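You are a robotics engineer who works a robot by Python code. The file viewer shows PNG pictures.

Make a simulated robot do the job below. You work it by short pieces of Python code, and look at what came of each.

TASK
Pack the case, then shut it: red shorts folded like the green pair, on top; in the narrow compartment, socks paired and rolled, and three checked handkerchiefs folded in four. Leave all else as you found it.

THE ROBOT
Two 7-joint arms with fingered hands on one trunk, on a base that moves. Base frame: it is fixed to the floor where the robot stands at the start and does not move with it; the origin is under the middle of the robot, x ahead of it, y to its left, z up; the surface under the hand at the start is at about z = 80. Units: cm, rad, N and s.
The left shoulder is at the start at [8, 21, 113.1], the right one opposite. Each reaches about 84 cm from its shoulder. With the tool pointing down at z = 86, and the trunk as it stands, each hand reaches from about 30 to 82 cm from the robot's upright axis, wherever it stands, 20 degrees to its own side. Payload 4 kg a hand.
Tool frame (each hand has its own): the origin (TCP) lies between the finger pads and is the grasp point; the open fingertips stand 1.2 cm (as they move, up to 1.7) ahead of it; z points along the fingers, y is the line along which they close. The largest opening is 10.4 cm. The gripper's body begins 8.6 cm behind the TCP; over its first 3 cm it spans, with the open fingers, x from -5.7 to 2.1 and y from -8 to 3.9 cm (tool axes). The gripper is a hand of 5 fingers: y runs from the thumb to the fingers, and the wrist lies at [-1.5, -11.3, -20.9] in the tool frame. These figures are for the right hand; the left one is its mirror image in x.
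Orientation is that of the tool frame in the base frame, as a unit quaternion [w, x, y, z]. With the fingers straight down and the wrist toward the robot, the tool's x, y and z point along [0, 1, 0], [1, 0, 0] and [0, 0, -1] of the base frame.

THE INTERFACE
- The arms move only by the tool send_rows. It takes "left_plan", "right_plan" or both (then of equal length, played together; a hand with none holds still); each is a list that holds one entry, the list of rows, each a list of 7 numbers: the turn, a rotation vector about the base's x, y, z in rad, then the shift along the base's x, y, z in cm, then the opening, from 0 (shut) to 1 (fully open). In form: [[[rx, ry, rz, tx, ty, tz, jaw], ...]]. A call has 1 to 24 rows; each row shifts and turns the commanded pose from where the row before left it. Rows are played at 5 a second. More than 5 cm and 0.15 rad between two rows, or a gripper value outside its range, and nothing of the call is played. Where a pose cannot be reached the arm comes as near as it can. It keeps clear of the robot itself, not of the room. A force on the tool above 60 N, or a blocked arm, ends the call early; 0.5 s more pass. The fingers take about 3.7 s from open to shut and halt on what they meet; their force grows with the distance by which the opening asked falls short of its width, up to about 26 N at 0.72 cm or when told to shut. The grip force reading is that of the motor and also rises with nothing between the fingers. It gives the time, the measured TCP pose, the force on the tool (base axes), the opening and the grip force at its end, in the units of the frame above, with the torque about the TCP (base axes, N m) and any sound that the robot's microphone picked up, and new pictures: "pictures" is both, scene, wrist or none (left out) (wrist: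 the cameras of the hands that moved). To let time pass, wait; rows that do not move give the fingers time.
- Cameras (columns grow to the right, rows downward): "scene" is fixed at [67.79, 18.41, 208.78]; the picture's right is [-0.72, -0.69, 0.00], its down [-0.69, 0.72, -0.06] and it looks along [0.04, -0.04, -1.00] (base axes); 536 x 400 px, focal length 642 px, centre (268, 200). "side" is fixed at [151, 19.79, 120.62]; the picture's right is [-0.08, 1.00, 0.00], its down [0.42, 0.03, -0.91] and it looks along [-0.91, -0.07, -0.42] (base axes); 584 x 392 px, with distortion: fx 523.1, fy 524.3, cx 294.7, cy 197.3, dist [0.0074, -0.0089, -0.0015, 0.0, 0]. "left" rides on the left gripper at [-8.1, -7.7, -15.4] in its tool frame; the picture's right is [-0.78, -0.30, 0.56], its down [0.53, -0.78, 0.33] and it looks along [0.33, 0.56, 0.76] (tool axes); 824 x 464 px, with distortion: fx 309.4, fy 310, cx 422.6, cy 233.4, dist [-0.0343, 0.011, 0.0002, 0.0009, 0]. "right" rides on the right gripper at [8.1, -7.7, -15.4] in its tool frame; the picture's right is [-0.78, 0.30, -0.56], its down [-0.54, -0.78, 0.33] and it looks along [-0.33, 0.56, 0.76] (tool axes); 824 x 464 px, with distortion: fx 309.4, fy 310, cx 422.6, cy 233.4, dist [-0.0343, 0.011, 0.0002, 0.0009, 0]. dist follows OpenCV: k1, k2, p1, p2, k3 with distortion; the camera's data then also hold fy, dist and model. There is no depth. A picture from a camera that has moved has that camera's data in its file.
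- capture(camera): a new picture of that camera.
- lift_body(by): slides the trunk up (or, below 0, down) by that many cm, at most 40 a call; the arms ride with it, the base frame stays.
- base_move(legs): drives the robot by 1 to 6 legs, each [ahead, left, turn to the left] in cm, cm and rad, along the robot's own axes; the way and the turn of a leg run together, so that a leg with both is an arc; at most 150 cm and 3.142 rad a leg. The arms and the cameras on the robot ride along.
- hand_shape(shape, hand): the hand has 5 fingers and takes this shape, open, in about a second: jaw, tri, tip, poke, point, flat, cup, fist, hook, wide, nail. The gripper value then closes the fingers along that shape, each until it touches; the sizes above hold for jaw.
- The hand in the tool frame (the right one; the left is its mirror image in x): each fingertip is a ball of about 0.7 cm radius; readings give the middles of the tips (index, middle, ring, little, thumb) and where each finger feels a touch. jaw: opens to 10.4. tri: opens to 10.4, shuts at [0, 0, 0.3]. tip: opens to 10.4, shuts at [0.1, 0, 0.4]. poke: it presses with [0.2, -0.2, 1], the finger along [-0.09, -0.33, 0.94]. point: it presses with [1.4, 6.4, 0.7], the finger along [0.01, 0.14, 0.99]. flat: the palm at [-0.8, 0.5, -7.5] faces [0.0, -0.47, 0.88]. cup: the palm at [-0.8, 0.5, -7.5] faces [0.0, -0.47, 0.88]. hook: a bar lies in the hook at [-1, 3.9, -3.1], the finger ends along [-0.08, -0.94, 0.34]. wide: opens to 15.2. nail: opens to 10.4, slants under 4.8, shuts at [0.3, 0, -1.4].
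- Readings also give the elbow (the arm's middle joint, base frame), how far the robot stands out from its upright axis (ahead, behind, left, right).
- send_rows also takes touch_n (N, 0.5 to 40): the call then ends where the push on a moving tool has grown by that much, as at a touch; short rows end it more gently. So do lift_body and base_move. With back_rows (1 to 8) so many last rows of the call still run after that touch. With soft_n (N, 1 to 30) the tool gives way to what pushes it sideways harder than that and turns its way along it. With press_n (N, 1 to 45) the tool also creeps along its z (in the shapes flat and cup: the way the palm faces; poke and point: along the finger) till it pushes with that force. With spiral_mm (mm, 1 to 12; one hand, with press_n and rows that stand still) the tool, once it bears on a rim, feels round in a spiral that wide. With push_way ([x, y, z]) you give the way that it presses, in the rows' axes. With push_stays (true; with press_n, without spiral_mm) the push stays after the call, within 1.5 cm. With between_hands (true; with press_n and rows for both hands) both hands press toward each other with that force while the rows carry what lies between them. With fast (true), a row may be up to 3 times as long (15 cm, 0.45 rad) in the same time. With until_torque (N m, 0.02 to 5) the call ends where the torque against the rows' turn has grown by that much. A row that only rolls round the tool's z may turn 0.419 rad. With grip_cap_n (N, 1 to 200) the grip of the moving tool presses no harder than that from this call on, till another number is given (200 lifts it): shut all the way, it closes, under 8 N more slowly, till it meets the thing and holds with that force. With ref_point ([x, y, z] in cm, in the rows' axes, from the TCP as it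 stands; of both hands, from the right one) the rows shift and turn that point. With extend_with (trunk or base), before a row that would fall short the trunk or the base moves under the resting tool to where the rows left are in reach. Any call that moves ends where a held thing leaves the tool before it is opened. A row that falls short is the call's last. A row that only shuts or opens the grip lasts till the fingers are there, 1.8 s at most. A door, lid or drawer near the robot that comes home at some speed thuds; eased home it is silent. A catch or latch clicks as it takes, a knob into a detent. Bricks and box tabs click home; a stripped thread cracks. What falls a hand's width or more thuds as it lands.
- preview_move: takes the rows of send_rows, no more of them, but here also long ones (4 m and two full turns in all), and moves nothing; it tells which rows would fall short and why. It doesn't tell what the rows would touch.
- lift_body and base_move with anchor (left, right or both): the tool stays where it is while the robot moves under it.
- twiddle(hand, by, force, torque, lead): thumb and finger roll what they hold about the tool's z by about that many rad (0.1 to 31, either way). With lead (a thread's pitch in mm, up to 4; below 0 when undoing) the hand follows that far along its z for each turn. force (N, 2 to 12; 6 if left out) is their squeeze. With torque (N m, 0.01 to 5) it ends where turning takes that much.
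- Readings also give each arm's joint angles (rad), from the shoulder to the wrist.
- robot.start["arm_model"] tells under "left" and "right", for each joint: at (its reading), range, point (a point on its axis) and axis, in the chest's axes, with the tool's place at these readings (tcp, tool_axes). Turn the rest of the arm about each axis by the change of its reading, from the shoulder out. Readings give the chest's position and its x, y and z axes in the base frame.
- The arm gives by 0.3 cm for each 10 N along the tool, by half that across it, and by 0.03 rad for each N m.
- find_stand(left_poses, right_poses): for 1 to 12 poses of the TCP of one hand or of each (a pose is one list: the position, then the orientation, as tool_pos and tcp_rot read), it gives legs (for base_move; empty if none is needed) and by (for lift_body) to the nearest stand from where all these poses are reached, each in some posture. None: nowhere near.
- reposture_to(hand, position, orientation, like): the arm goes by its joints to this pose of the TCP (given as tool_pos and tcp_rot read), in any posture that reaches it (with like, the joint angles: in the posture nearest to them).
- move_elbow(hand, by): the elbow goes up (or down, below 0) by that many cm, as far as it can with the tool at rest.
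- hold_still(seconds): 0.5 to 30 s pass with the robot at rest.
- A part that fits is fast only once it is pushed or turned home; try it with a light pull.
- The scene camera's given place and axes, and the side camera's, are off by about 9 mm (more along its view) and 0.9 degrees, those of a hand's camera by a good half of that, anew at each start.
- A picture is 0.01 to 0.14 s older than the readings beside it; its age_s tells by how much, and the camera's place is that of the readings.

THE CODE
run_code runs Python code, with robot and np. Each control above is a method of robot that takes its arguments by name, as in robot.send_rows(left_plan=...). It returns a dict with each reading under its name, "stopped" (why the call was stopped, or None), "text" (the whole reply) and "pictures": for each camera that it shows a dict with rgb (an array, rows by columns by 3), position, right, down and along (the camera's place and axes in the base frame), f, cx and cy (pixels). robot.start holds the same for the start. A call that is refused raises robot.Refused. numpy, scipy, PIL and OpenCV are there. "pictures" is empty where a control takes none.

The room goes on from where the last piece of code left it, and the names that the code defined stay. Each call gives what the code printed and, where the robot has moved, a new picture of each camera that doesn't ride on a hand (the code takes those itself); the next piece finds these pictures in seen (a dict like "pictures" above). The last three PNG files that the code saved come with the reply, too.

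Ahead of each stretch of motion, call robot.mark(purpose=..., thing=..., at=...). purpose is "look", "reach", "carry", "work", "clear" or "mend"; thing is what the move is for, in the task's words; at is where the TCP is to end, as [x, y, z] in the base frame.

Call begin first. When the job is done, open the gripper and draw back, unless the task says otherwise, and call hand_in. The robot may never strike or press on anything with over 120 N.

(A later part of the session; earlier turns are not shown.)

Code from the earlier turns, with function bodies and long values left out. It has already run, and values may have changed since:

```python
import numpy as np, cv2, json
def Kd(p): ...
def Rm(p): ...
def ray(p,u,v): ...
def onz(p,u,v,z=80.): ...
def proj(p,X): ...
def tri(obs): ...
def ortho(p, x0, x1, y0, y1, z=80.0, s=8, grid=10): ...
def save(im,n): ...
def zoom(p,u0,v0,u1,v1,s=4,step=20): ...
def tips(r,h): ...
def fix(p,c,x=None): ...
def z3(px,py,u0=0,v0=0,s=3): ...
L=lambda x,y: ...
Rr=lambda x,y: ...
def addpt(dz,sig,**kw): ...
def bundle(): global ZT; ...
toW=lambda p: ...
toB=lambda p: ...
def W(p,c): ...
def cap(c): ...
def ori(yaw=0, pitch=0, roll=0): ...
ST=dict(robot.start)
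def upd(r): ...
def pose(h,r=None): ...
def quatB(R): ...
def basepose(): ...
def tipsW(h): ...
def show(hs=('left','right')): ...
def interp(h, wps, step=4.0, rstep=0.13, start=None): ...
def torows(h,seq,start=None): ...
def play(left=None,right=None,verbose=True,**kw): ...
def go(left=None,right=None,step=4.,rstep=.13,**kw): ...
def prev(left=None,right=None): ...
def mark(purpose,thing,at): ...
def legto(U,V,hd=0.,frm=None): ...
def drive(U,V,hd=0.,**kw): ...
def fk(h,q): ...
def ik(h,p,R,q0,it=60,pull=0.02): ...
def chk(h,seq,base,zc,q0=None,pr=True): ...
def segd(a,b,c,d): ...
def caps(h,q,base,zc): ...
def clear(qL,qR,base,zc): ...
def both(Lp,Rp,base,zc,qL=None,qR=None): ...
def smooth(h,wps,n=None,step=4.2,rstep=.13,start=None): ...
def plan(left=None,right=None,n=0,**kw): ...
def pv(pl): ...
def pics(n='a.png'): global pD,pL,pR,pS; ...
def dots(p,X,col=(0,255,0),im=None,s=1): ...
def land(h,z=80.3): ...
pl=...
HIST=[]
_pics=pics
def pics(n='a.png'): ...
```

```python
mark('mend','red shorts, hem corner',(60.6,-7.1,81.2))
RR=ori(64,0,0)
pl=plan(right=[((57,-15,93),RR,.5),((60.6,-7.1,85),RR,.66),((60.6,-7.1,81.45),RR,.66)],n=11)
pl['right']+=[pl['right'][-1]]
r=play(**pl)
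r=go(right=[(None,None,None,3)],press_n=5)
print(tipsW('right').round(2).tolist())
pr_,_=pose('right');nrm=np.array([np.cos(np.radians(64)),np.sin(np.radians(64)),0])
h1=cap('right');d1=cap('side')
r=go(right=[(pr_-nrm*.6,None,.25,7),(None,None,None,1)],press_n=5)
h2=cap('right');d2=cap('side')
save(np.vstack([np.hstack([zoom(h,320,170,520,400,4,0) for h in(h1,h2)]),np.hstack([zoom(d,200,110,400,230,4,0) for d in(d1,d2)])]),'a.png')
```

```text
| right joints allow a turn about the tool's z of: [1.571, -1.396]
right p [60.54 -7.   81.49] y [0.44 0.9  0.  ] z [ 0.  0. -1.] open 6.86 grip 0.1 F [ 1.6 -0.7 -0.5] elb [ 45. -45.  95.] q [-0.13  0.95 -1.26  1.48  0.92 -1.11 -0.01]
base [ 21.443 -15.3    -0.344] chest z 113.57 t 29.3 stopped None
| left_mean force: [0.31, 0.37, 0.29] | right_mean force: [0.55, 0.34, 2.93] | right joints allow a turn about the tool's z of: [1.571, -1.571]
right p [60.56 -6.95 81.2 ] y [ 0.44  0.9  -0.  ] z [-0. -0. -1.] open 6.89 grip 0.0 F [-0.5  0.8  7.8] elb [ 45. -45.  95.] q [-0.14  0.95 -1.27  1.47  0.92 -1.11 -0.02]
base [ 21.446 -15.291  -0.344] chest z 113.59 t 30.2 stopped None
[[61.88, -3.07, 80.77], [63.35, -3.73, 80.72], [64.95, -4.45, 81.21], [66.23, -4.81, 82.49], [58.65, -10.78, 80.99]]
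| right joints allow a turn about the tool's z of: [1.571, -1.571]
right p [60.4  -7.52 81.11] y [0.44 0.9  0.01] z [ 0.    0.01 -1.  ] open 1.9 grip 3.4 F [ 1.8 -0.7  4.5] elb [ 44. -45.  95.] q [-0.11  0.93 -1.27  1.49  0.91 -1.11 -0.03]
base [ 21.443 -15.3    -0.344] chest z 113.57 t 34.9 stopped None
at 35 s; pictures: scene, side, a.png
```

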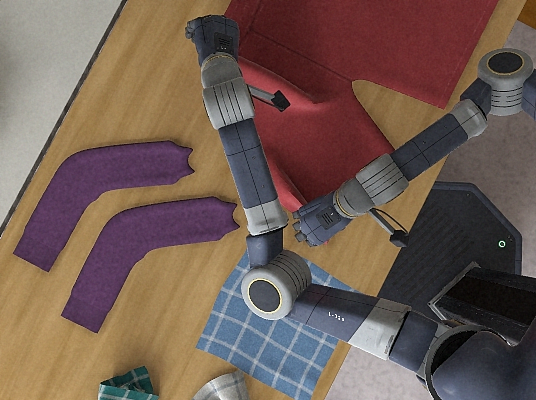

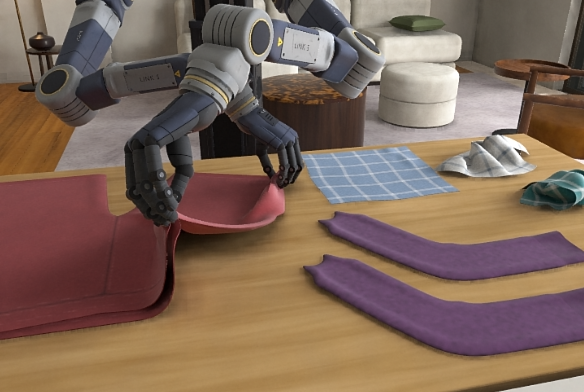

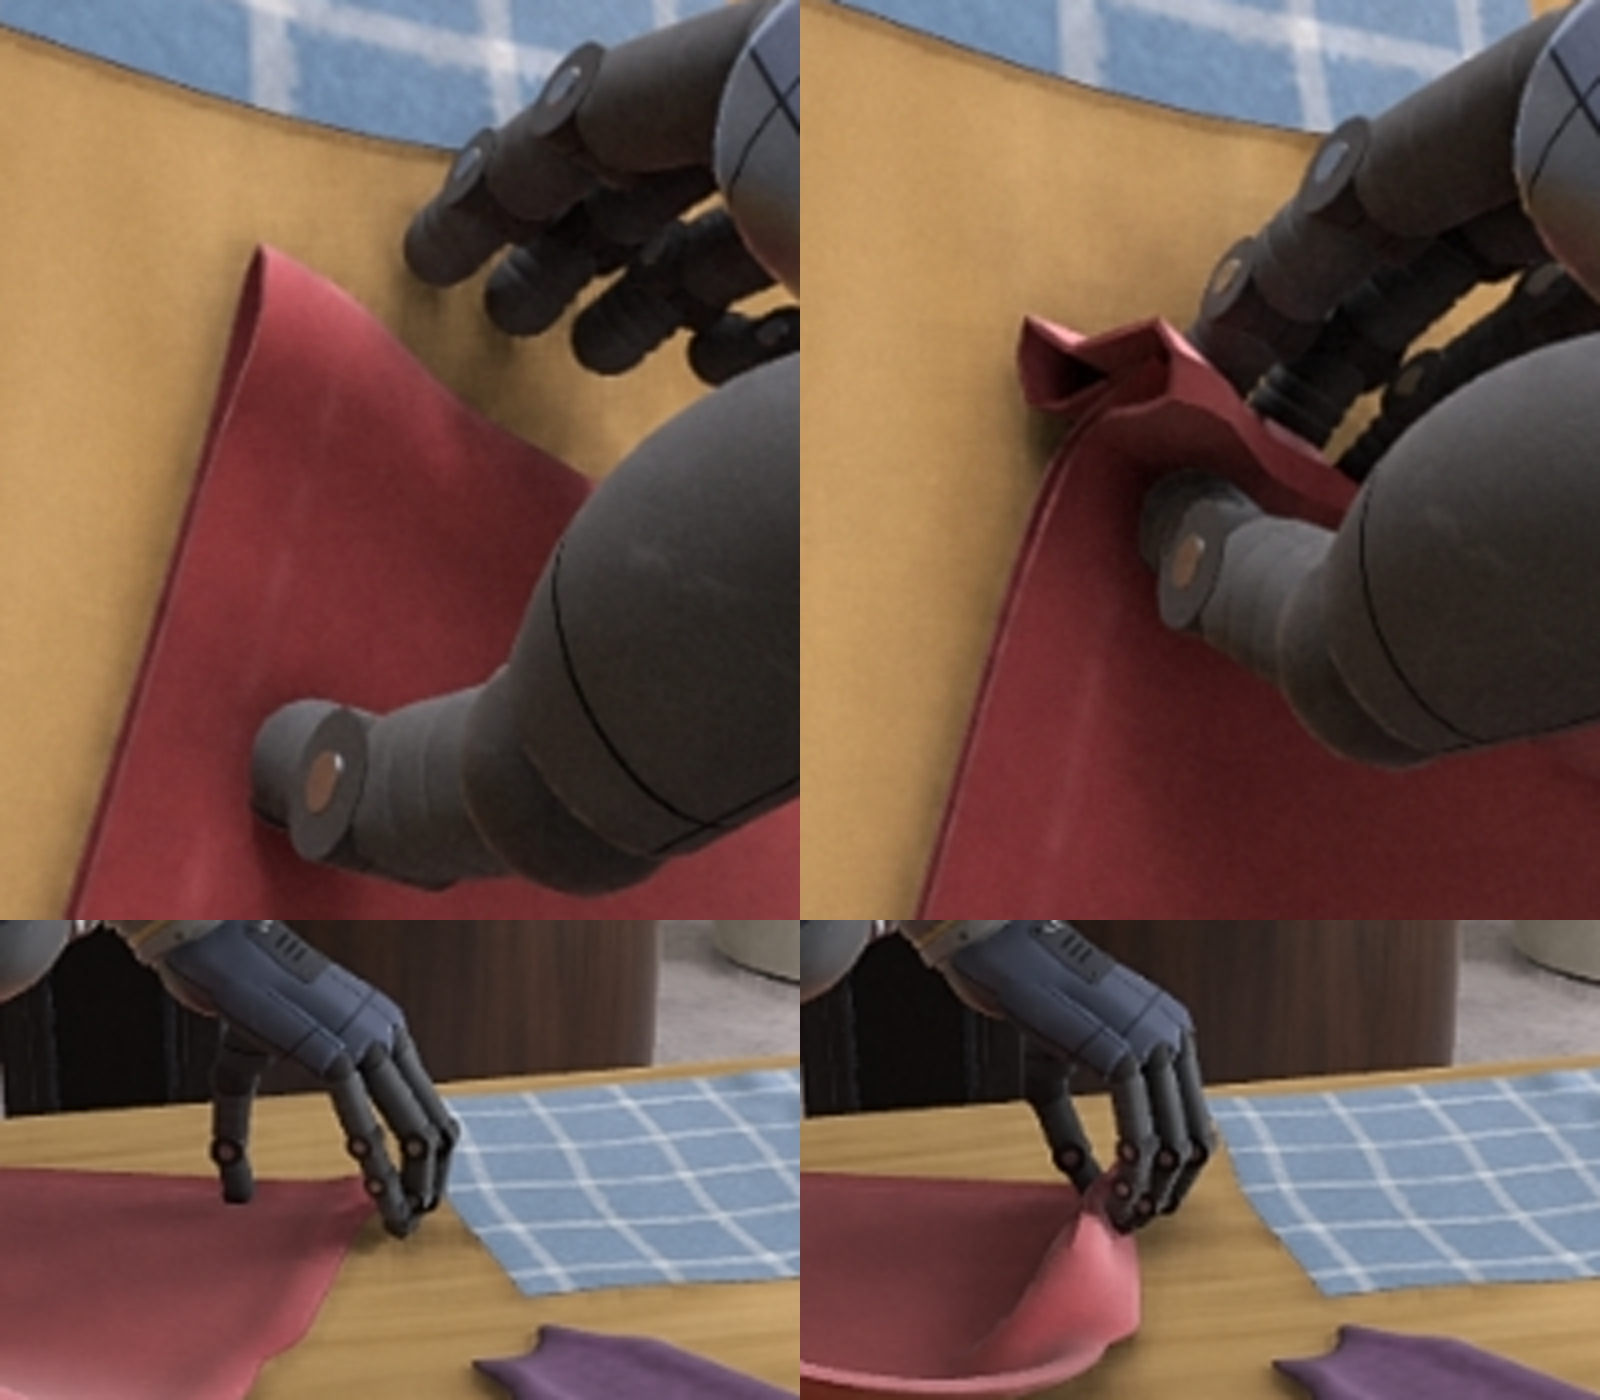

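```python
r=go(right=[(None,None,0.,4),(None,None,None,2)])
print(ST['right_fingertips'])
h1=cap('right')
mark('work','red shorts, fold leg onto leg',(53,-66,83))
pl=plan(right=[((59.5,-11,88),ori(67,0,0),None),((56.5,-18,95.5),ori(72,3,0),None),((54,-25.5,100),ori(78,8,0),None)],n=14)
r=play(**pl);print(ST['right_fingertips']);pics()
save(np.hstack([zoom(h,320,170,520,400,4,0) for h in(h1,pR)]),'b.png')
```

```text
| left_mean force: [-0.29, -0.47, 1.71] | right_mean force: [0.4, 0.56, 4.6] | right joints allow a turn about the tool's z of: [1.571, -1.571]
right p [60.31 -7.54 81.15] y [0.44 0.9  0.01] z [ 0.    0.01 -1.  ] open 1.08 grip 25.7 F [0.4 0.3 4.6] elb [ 44. -45.  95.] q [-0.11  0.93 -1.27  1.5   0.91 -1.11 -0.03]
base [ 21.434 -15.298  -0.344] chest z 113.57 t 36.8 stopped None
[[0.48, 1.21, 0.23], [-1.17, 1.3, 0.23], [-2.79, 0.93, -0.04], [-4.3, 1.01, -1.21], [0.01, -0.32, -0.04]]
| right joints allow a turn about the tool's z of: [2.967, -2.793]
right p [ 53.99 -25.55  99.79] y [0.21 0.97 0.13] z [ 0.03  0.13 -0.99] open 0.89 grip 26.1 F [ 0.1  1.  -2.6] elb [ 39. -57.  98.] q [ 0.42  1.08 -0.9   1.92  1.57 -1.61 -0.38]
base [ 21.443 -15.3    -0.344] chest z 113.53 t 40.2 stopped None
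[[0.73, 1.32, 0.31], [-1.18, 1.27, 0.45], [-2.8, 0.98, 0.06], [-4.3, 0.98, -1.27], [0.1, -0.29, 0.0]]
at 42 s; pictures: scene, side, a.png, b.png
```

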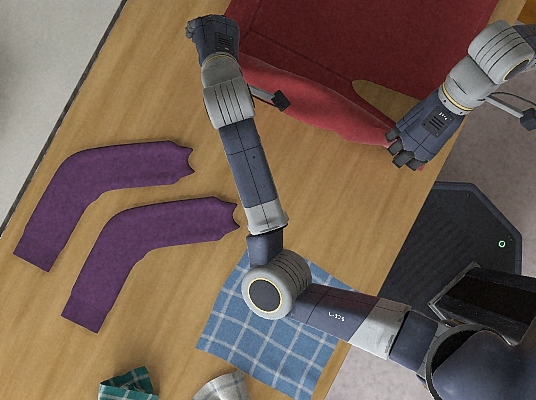

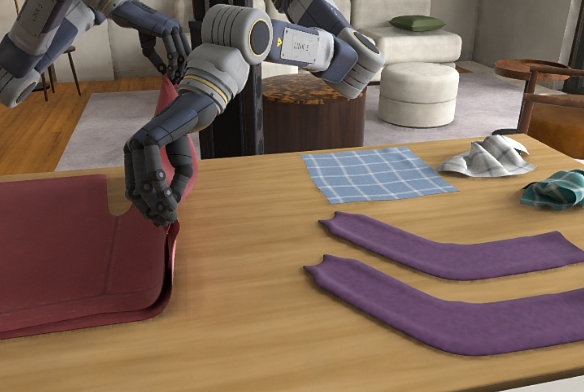

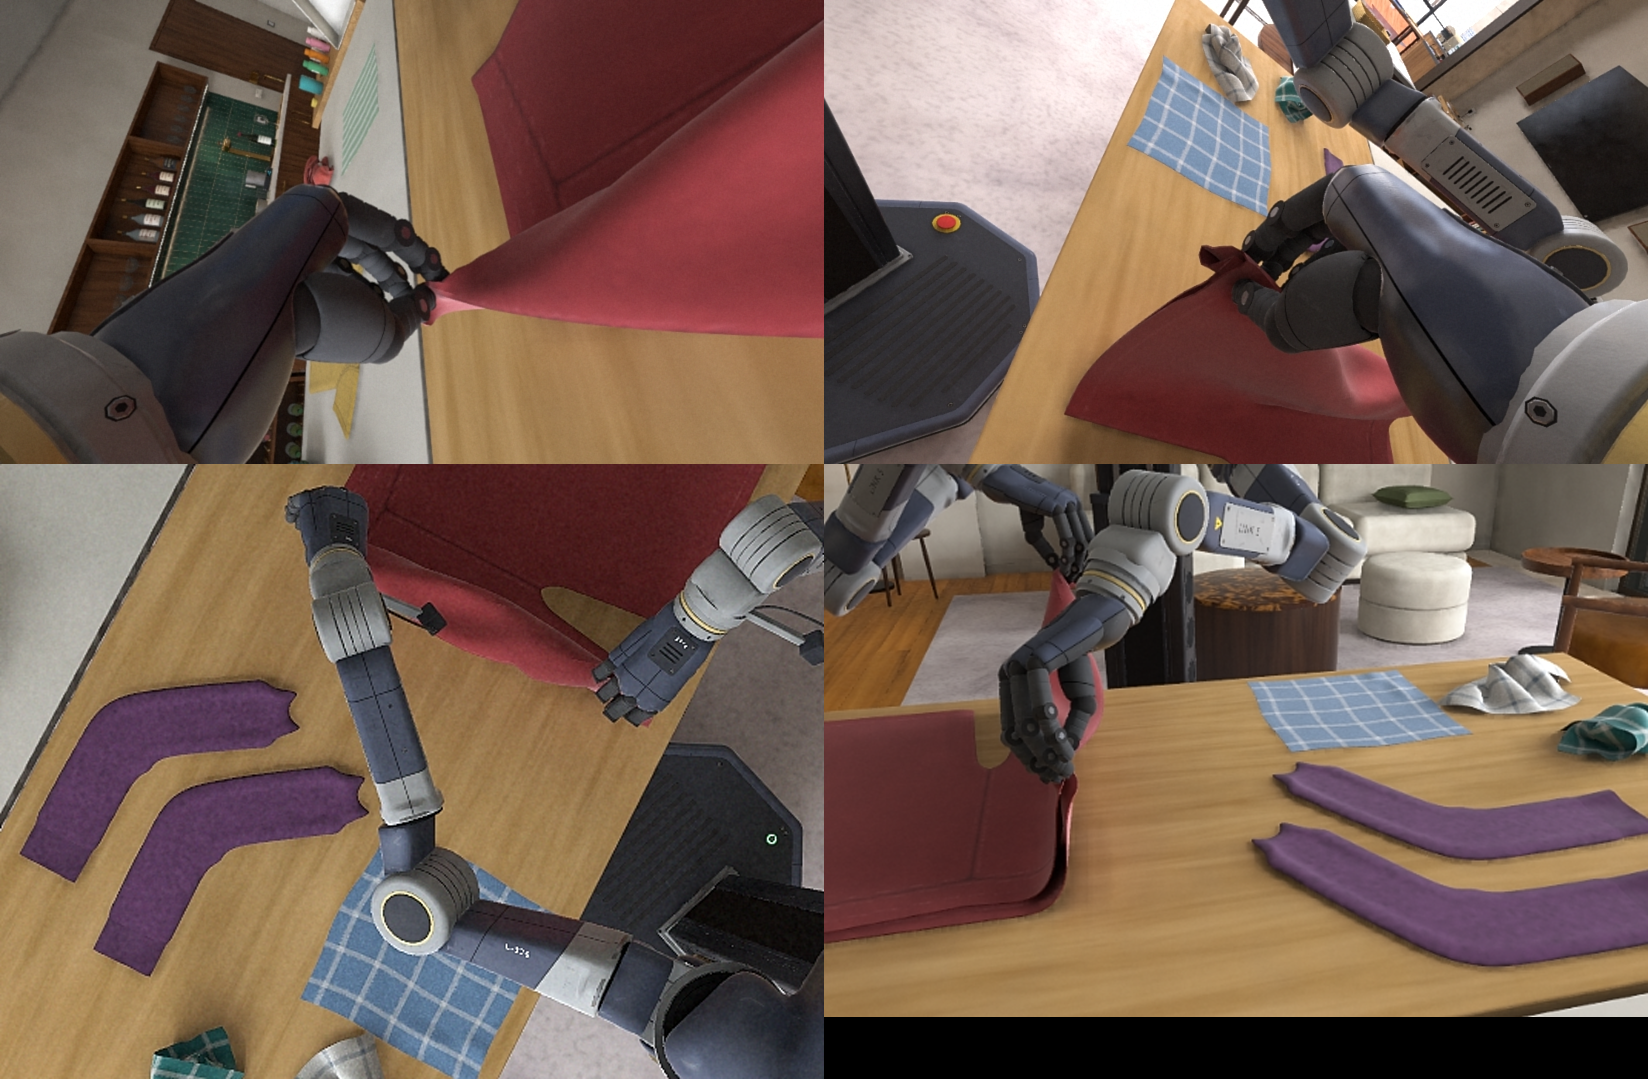

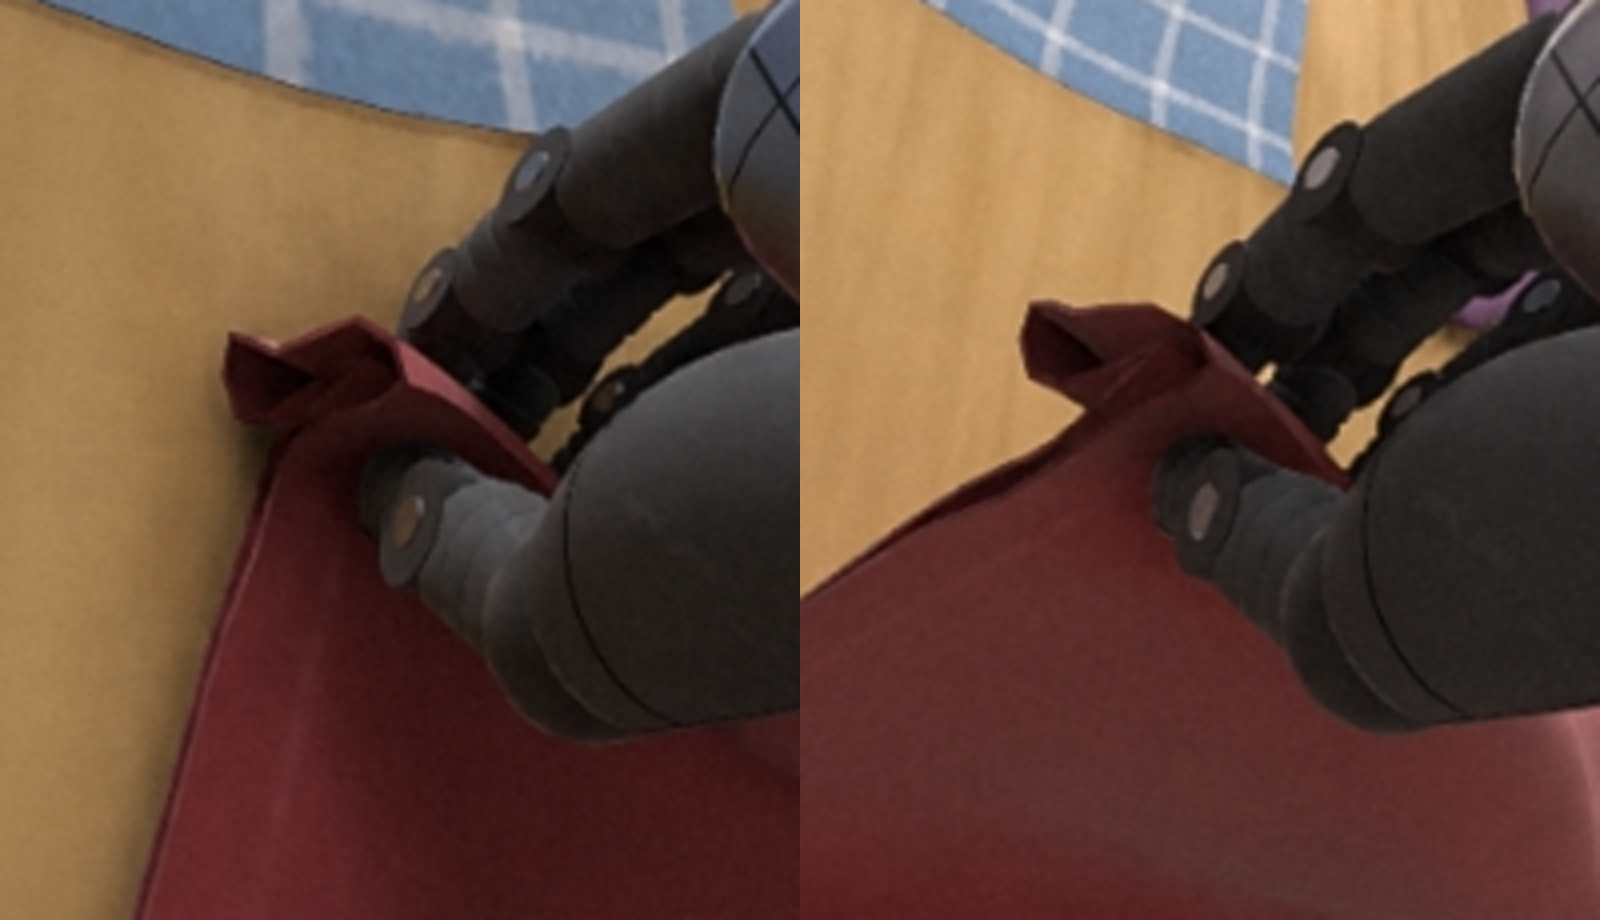

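```python
b=basepose()
r=drive(b[0]+.2,b[1]-17,b[2])
pics()
```

```text
left p [ 94.57 -43.79  92.48] y [ 0.27 -0.96  0.08] z [ 0.43  0.04 -0.9 ] open 0.12 grip 25.5 F [-1.4  0.7  0.5] elb [ 64. -12. 102.] q [ 0.39  1.25 -1.01  0.98  1.02 -0.98 -0.67]
right p [ 54.08 -42.31  99.79] y [0.21 0.97 0.14] z [ 0.03  0.13 -0.99] open 0.89 grip 25.9 F [ 1.1 -0.3 -1.5] elb [ 39. -73.  98.] q [ 0.43  1.08 -0.9   1.92  1.57 -1.6  -0.38]
base [ 21.198 -31.955  -0.348] chest z 113.53 t 43.6 stopped None
at 44 s; pictures: scene, side, a.png
```

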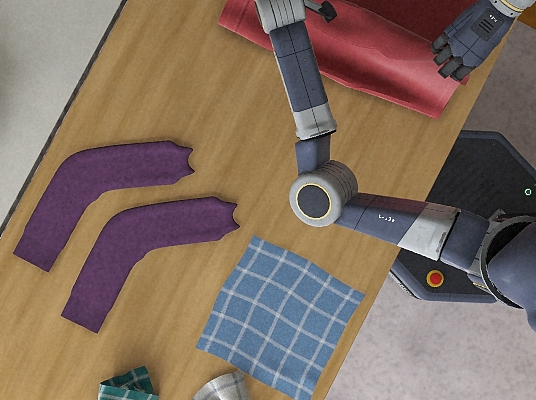

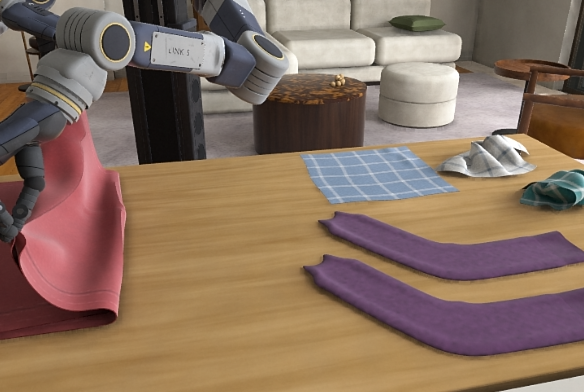

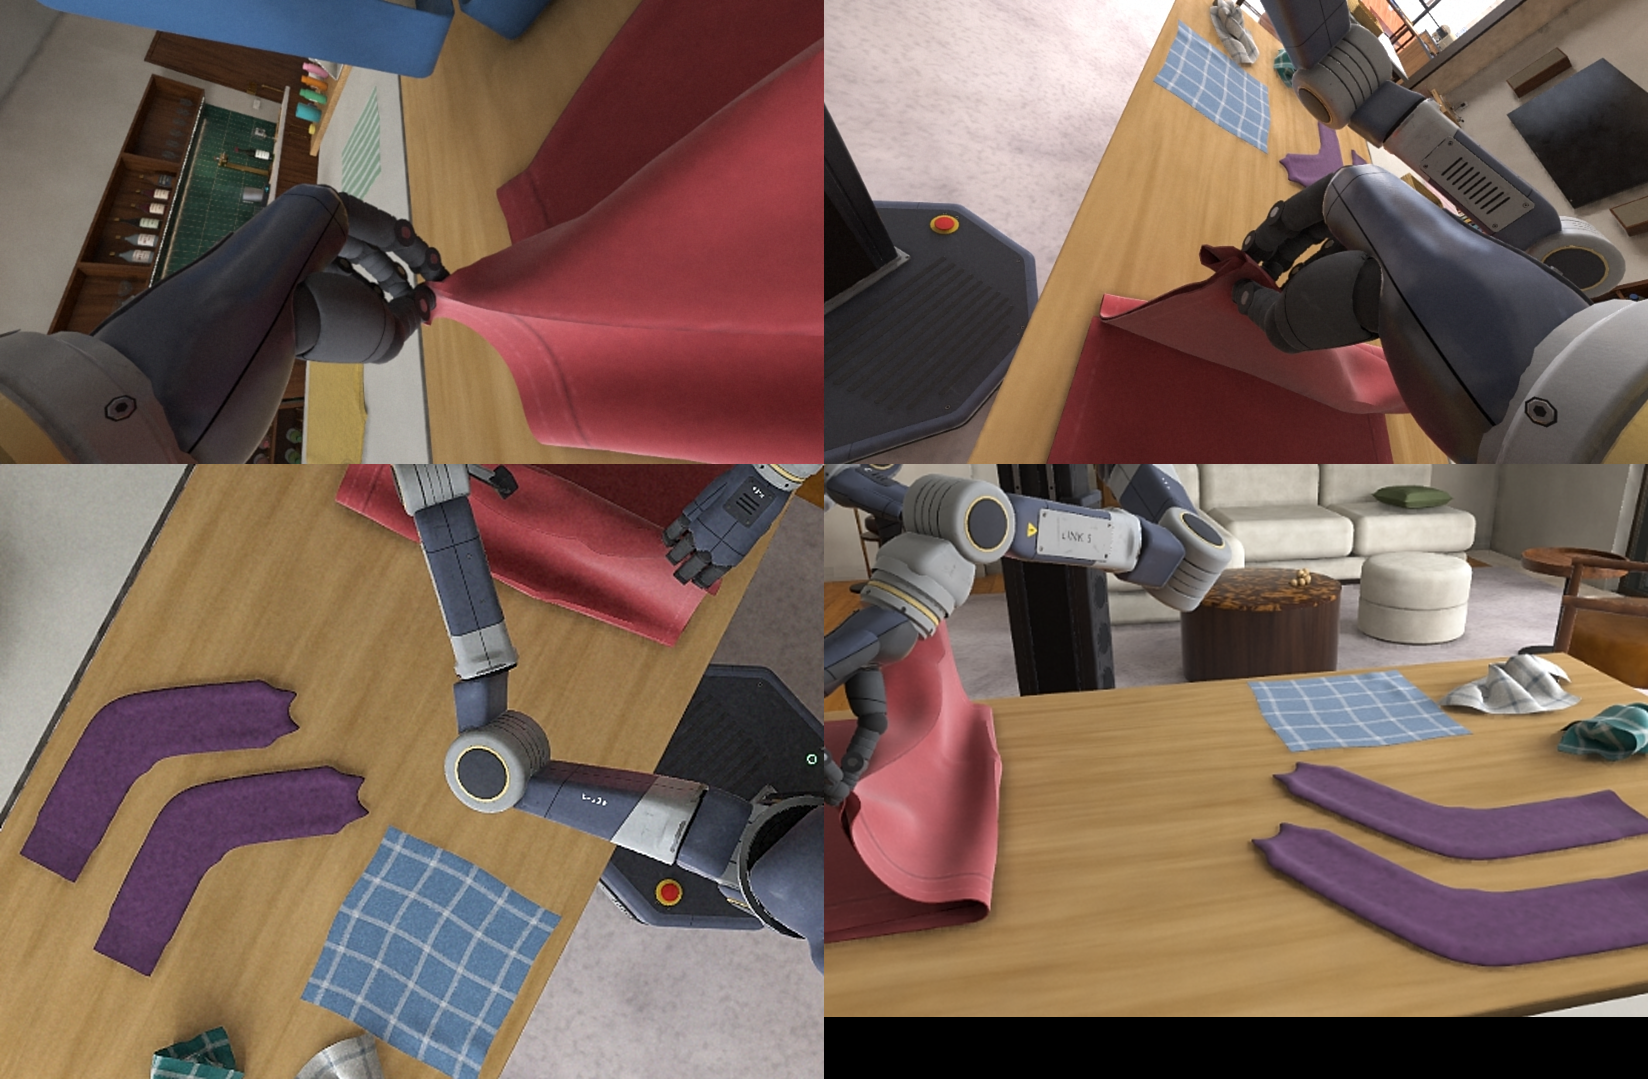

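```python
save(np.hstack([ortho(pS,40,105,-75,-15,z=81,s=10),ortho(pL,40,105,-75,-15,z=81,s=10),ortho(pR,40,105,-75,-15,z=81,s=10)]),'a.png')
```

```text
at 44 s; pictures: a.png
```

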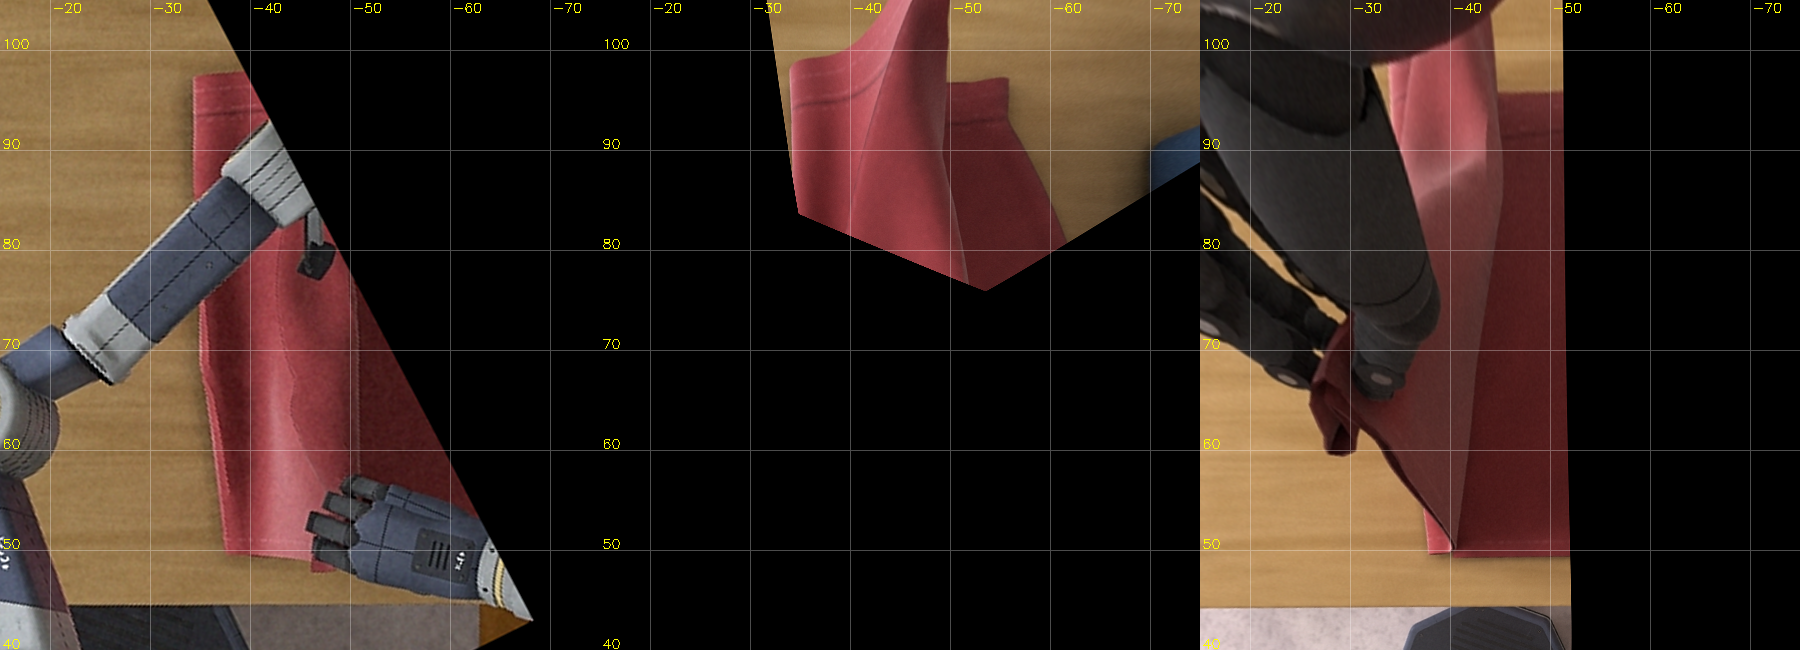

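```python
pl=plan(left=[((94.4,-48.5,89),None,None),((94.2,-52.6,84),None,None)],right=[((53.5,-54,93),ori(82,16,0),None),((53,-62.3,84),ori(85,24,0),None)],n=14)
pv(pl)
r=play(**pl);pics()
save(np.hstack([ortho(pS,40,105,-75,-15,z=81,s=10),ortho(pL,40,105,-75,-15,z=81.5,s=10),ortho(pR,40,105,-75,-15,z=81,s=10)]),'b.png')
```

```text
14 rows: every row is in reach
left fingertips at the last pose, as now bent (base frame): [[104.9, -24.5, 83.1], [106.7, -23.1, 84.2], [107.5, -22.0, 85.2], [108.3, -21.6, 86.9], [105.2, -23.4, 84.0]]
right fingertips at the last pose, as now bent (base frame): [[67.7, -43.1, 84.2], [69.4, -42.7, 84.1], [71.2, -42.8, 84.2], [72.8, -43.0, 85.5], [68.6, -44.5, 83.8]]
| left joints allow a turn about the tool's z of: [0.349, -1.745] | right joints allow a turn about the tool's z of: [2.618, -1.745]
left p [ 94.14 -52.53  84.03] y [ 0.27 -0.96  0.08] z [ 0.43  0.04 -0.9 ] open 0.12 grip 26.0 F [-0.4 -0.1  1.3] elb [ 63. -20. 101.] q [ 0.11  1.2  -1.03  0.66  0.96 -0.74 -0.66]
right p [ 53.03 -62.14  83.99] y [0.08 0.91 0.4 ] z [ 0.03  0.4  -0.92] open 0.86 grip 26.4 F [-0.6  2.1 -1.8] elb [ 24. -75.  91.] q [ 1.03  0.78 -1.12  1.4   1.78 -1.8  -1.48]
base [ 21.198 -31.955  -0.346] chest z 113.52 t 48.2 stopped None
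at 48 s; pictures: scene, side, a.png, b.png
```

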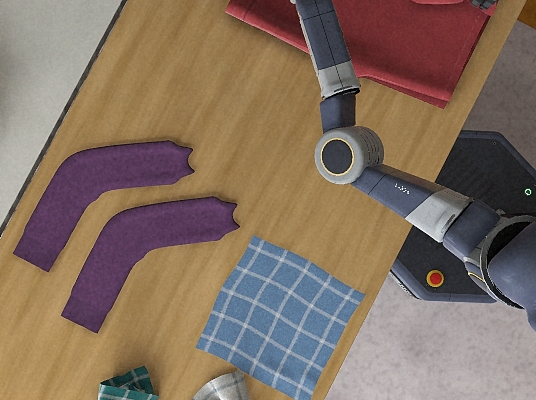

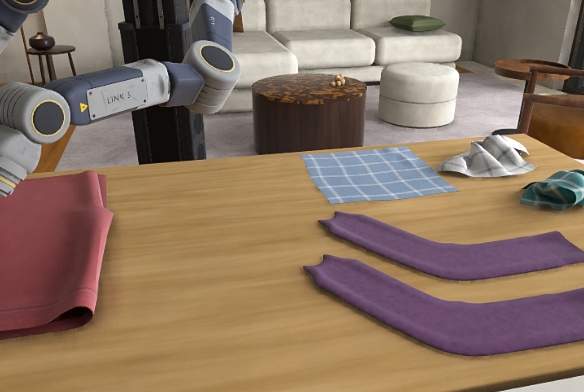

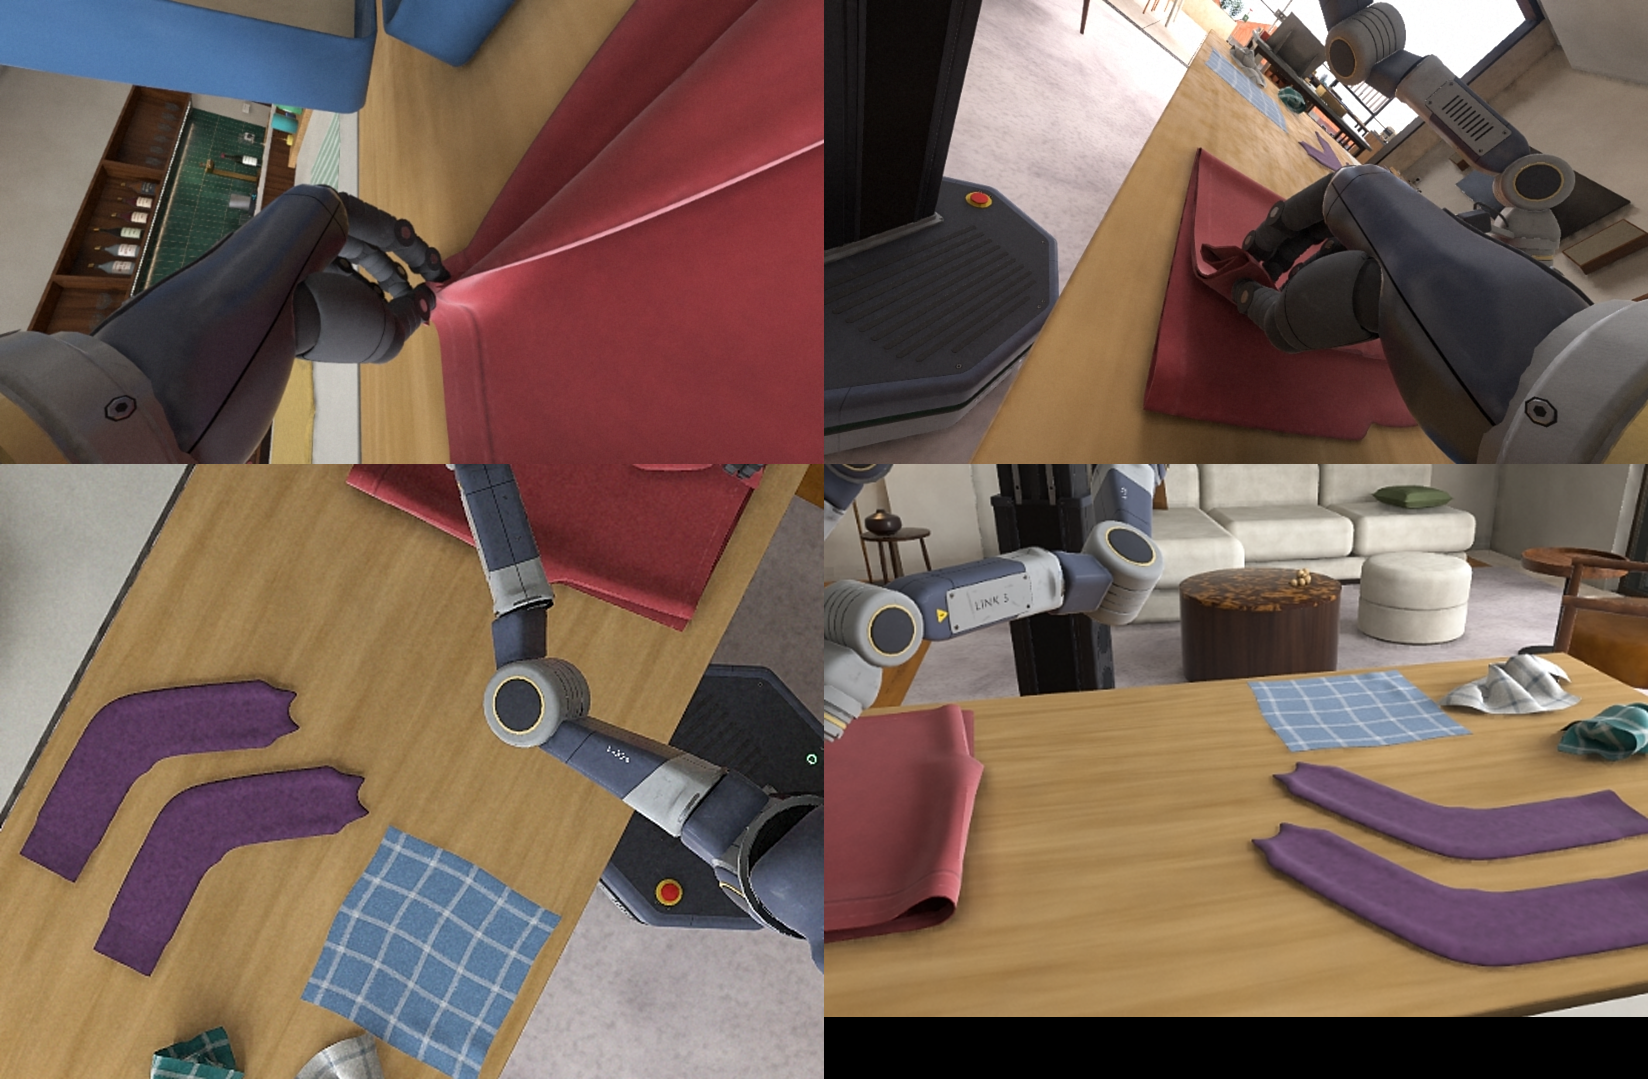

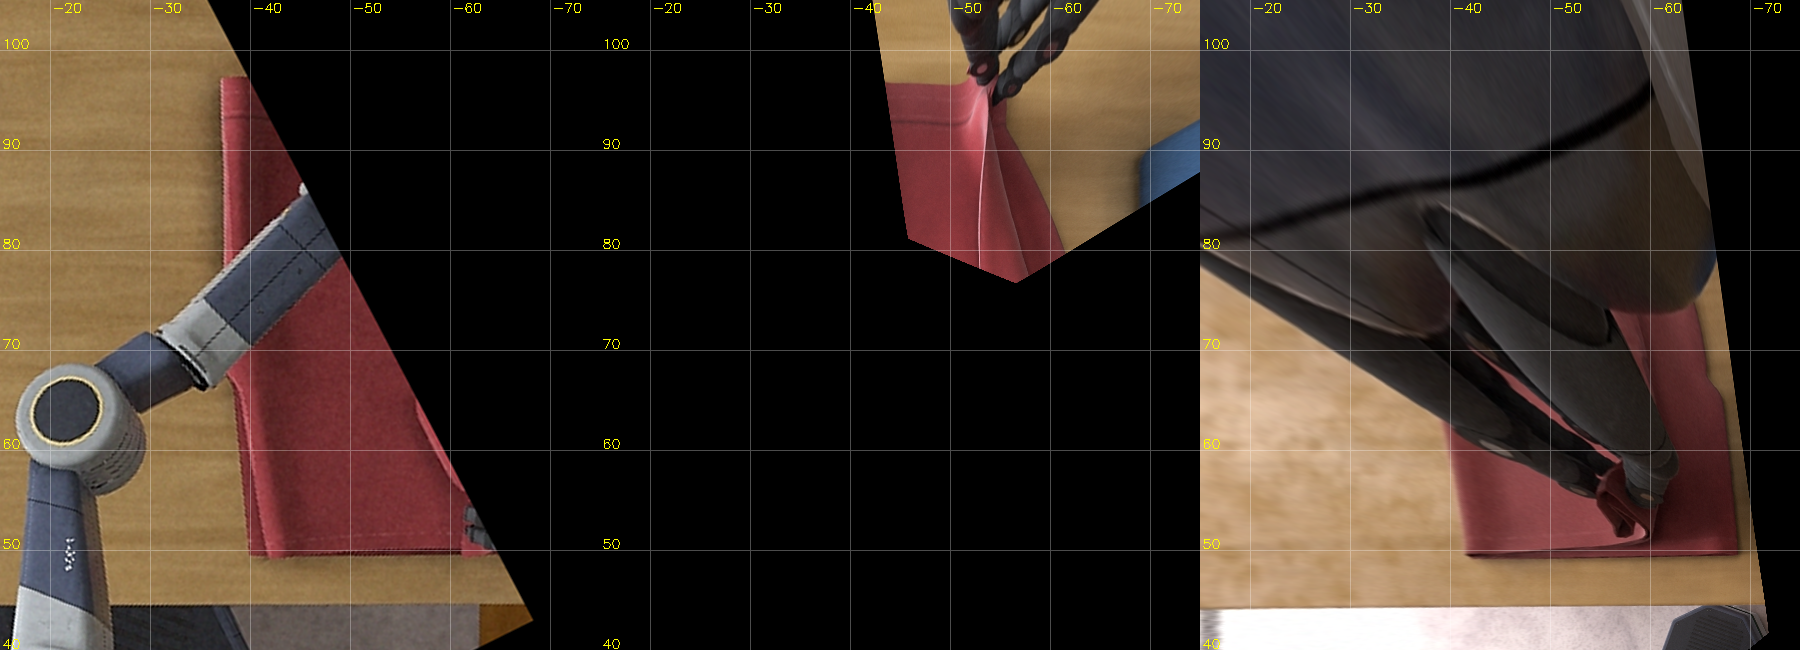

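```python
mark('clear','red shorts',(53,-64,85))
r=go(left=[((94.2,-53.6,84.3),None,.3,5),(None,None,None,2)],right=[((53,-63.6,84.2),None,.34,5),(None,None,None,2)])
pics()
```

```text
| left_mean force: [-0.41, 0.82, 0.54] | right_mean force: [1.34, 2.59, -0.46] | left joints allow a turn about the tool's z of: [0.349, -1.571] | right joints allow a turn about the tool's z of: [4.014, -1.745]
left p [ 94.24 -53.56  84.27] y [ 0.27 -0.96  0.08] z [ 0.43  0.04 -0.9 ] open 3.05 grip 0.2 F [-0.8  0.4  0.6] elb [ 63. -21. 102.] q [ 0.07  1.22 -1.02  0.61  0.97 -0.73 -0.66]
right p [ 53.03 -63.61  84.18] y [0.08 0.91 0.4 ] z [ 0.03  0.4  -0.92] open 3.58 grip 0.0 F [ 2.1  2.  -0.5] elb [ 24. -75.  92.] q [ 1.03  0.81 -1.1   1.36  1.8  -1.83 -1.51]
base [ 21.198 -31.955  -0.346] chest z 113.52 t 50.4 stopped None
at 50 s; pictures: scene, side, a.png
```

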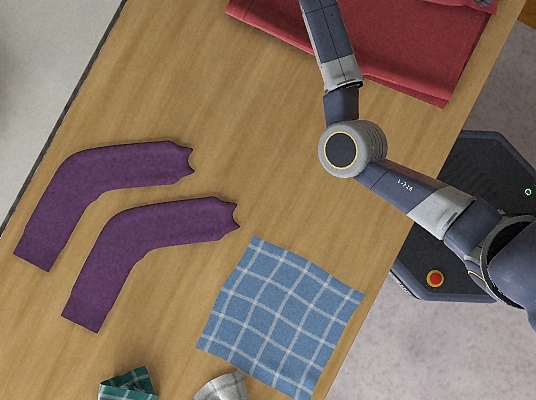

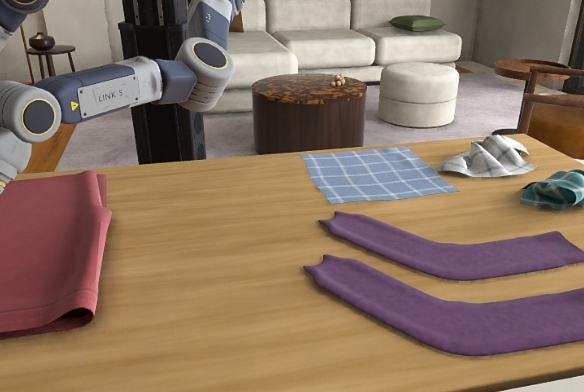

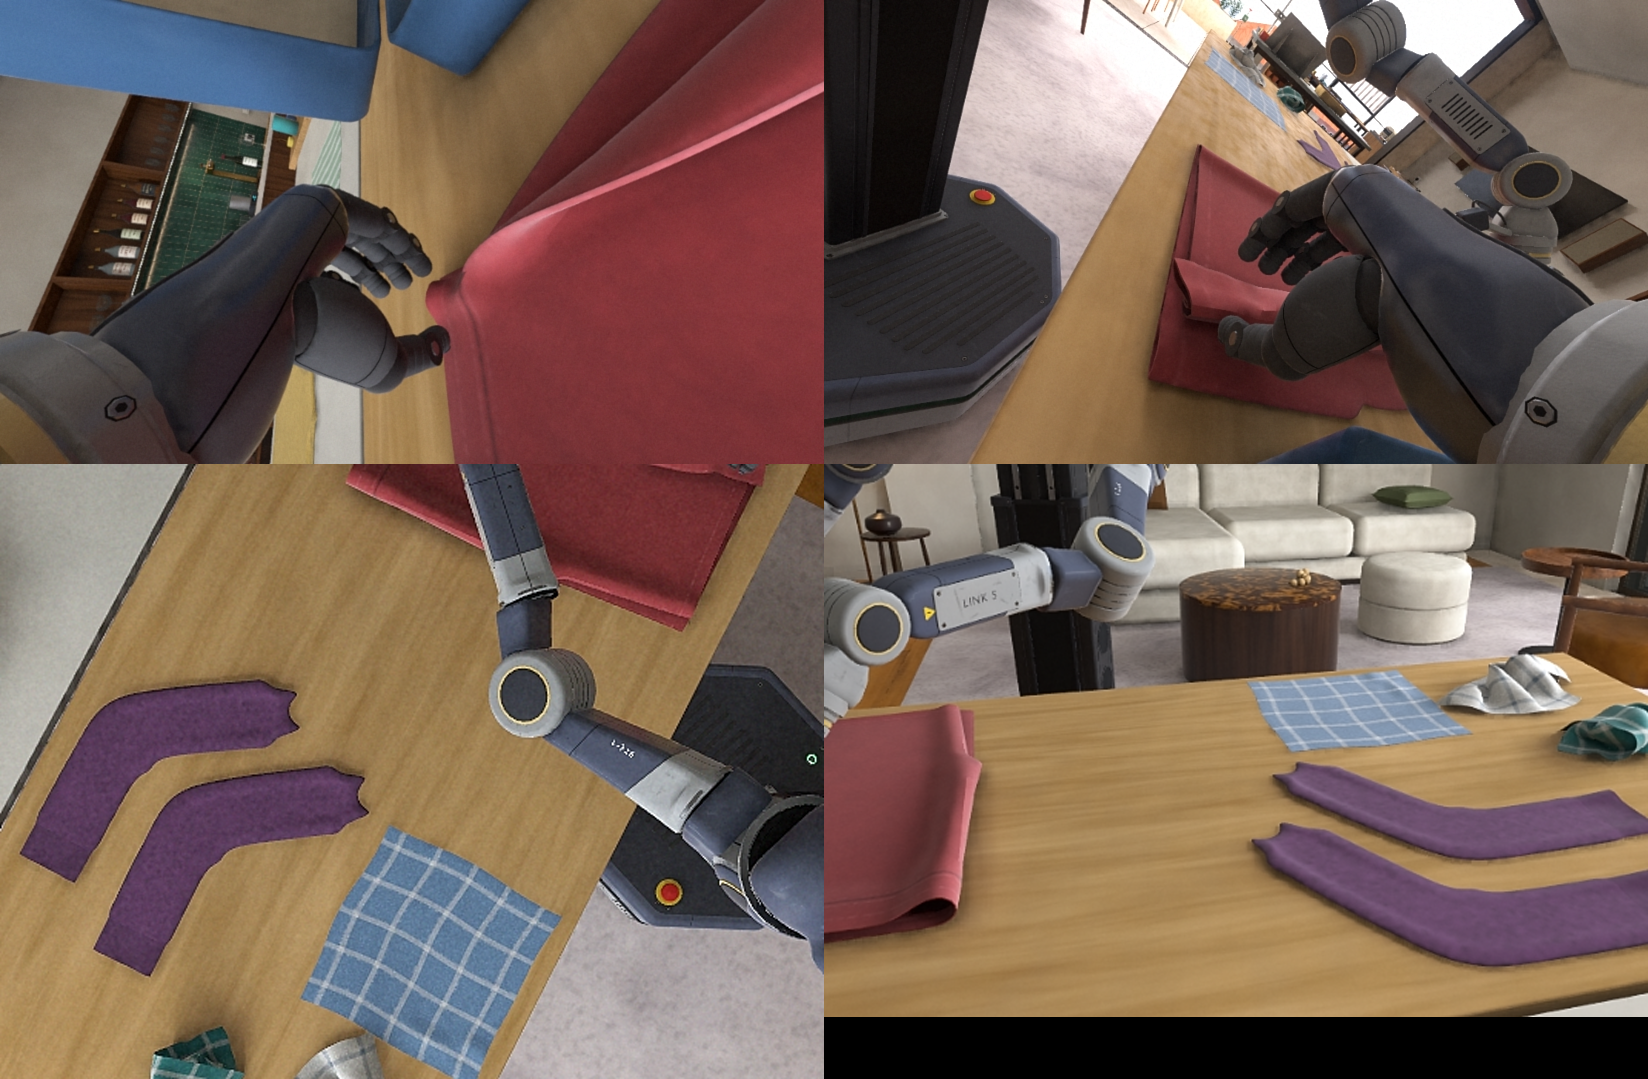

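```python
save(np.hstack([ortho(pS,40,105,-75,-35,z=82,s=14),ortho(pL,40,105,-75,-35,z=82.5,s=14),ortho(pR,40,105,-75,-35,z=82,s=14)]),'a.png')
save(np.vstack([zoom(pR,290,220,530,400,5,20),zoom(pS,380,0,530,50,8,10)]),'b.png')
print(tipsW('right').round(1),tipsW('left').round(1))
```

```text
[[ 52.7 -61.2  84.8]
 [ 54.3 -61.2  84.8]
 [ 56.  -61.6  85.2]
 [ 57.4 -62.   86.4]
 [ 52.9 -65.8  82.8]] [[ 94.4 -55.9  83.8]
 [ 96.  -55.5  84.5]
 [ 97.2 -55.   85.6]
 [ 98.  -54.8  87.3]
 [ 93.7 -51.3  83.8]]
at 50 s; pictures: a.png, b.png
```

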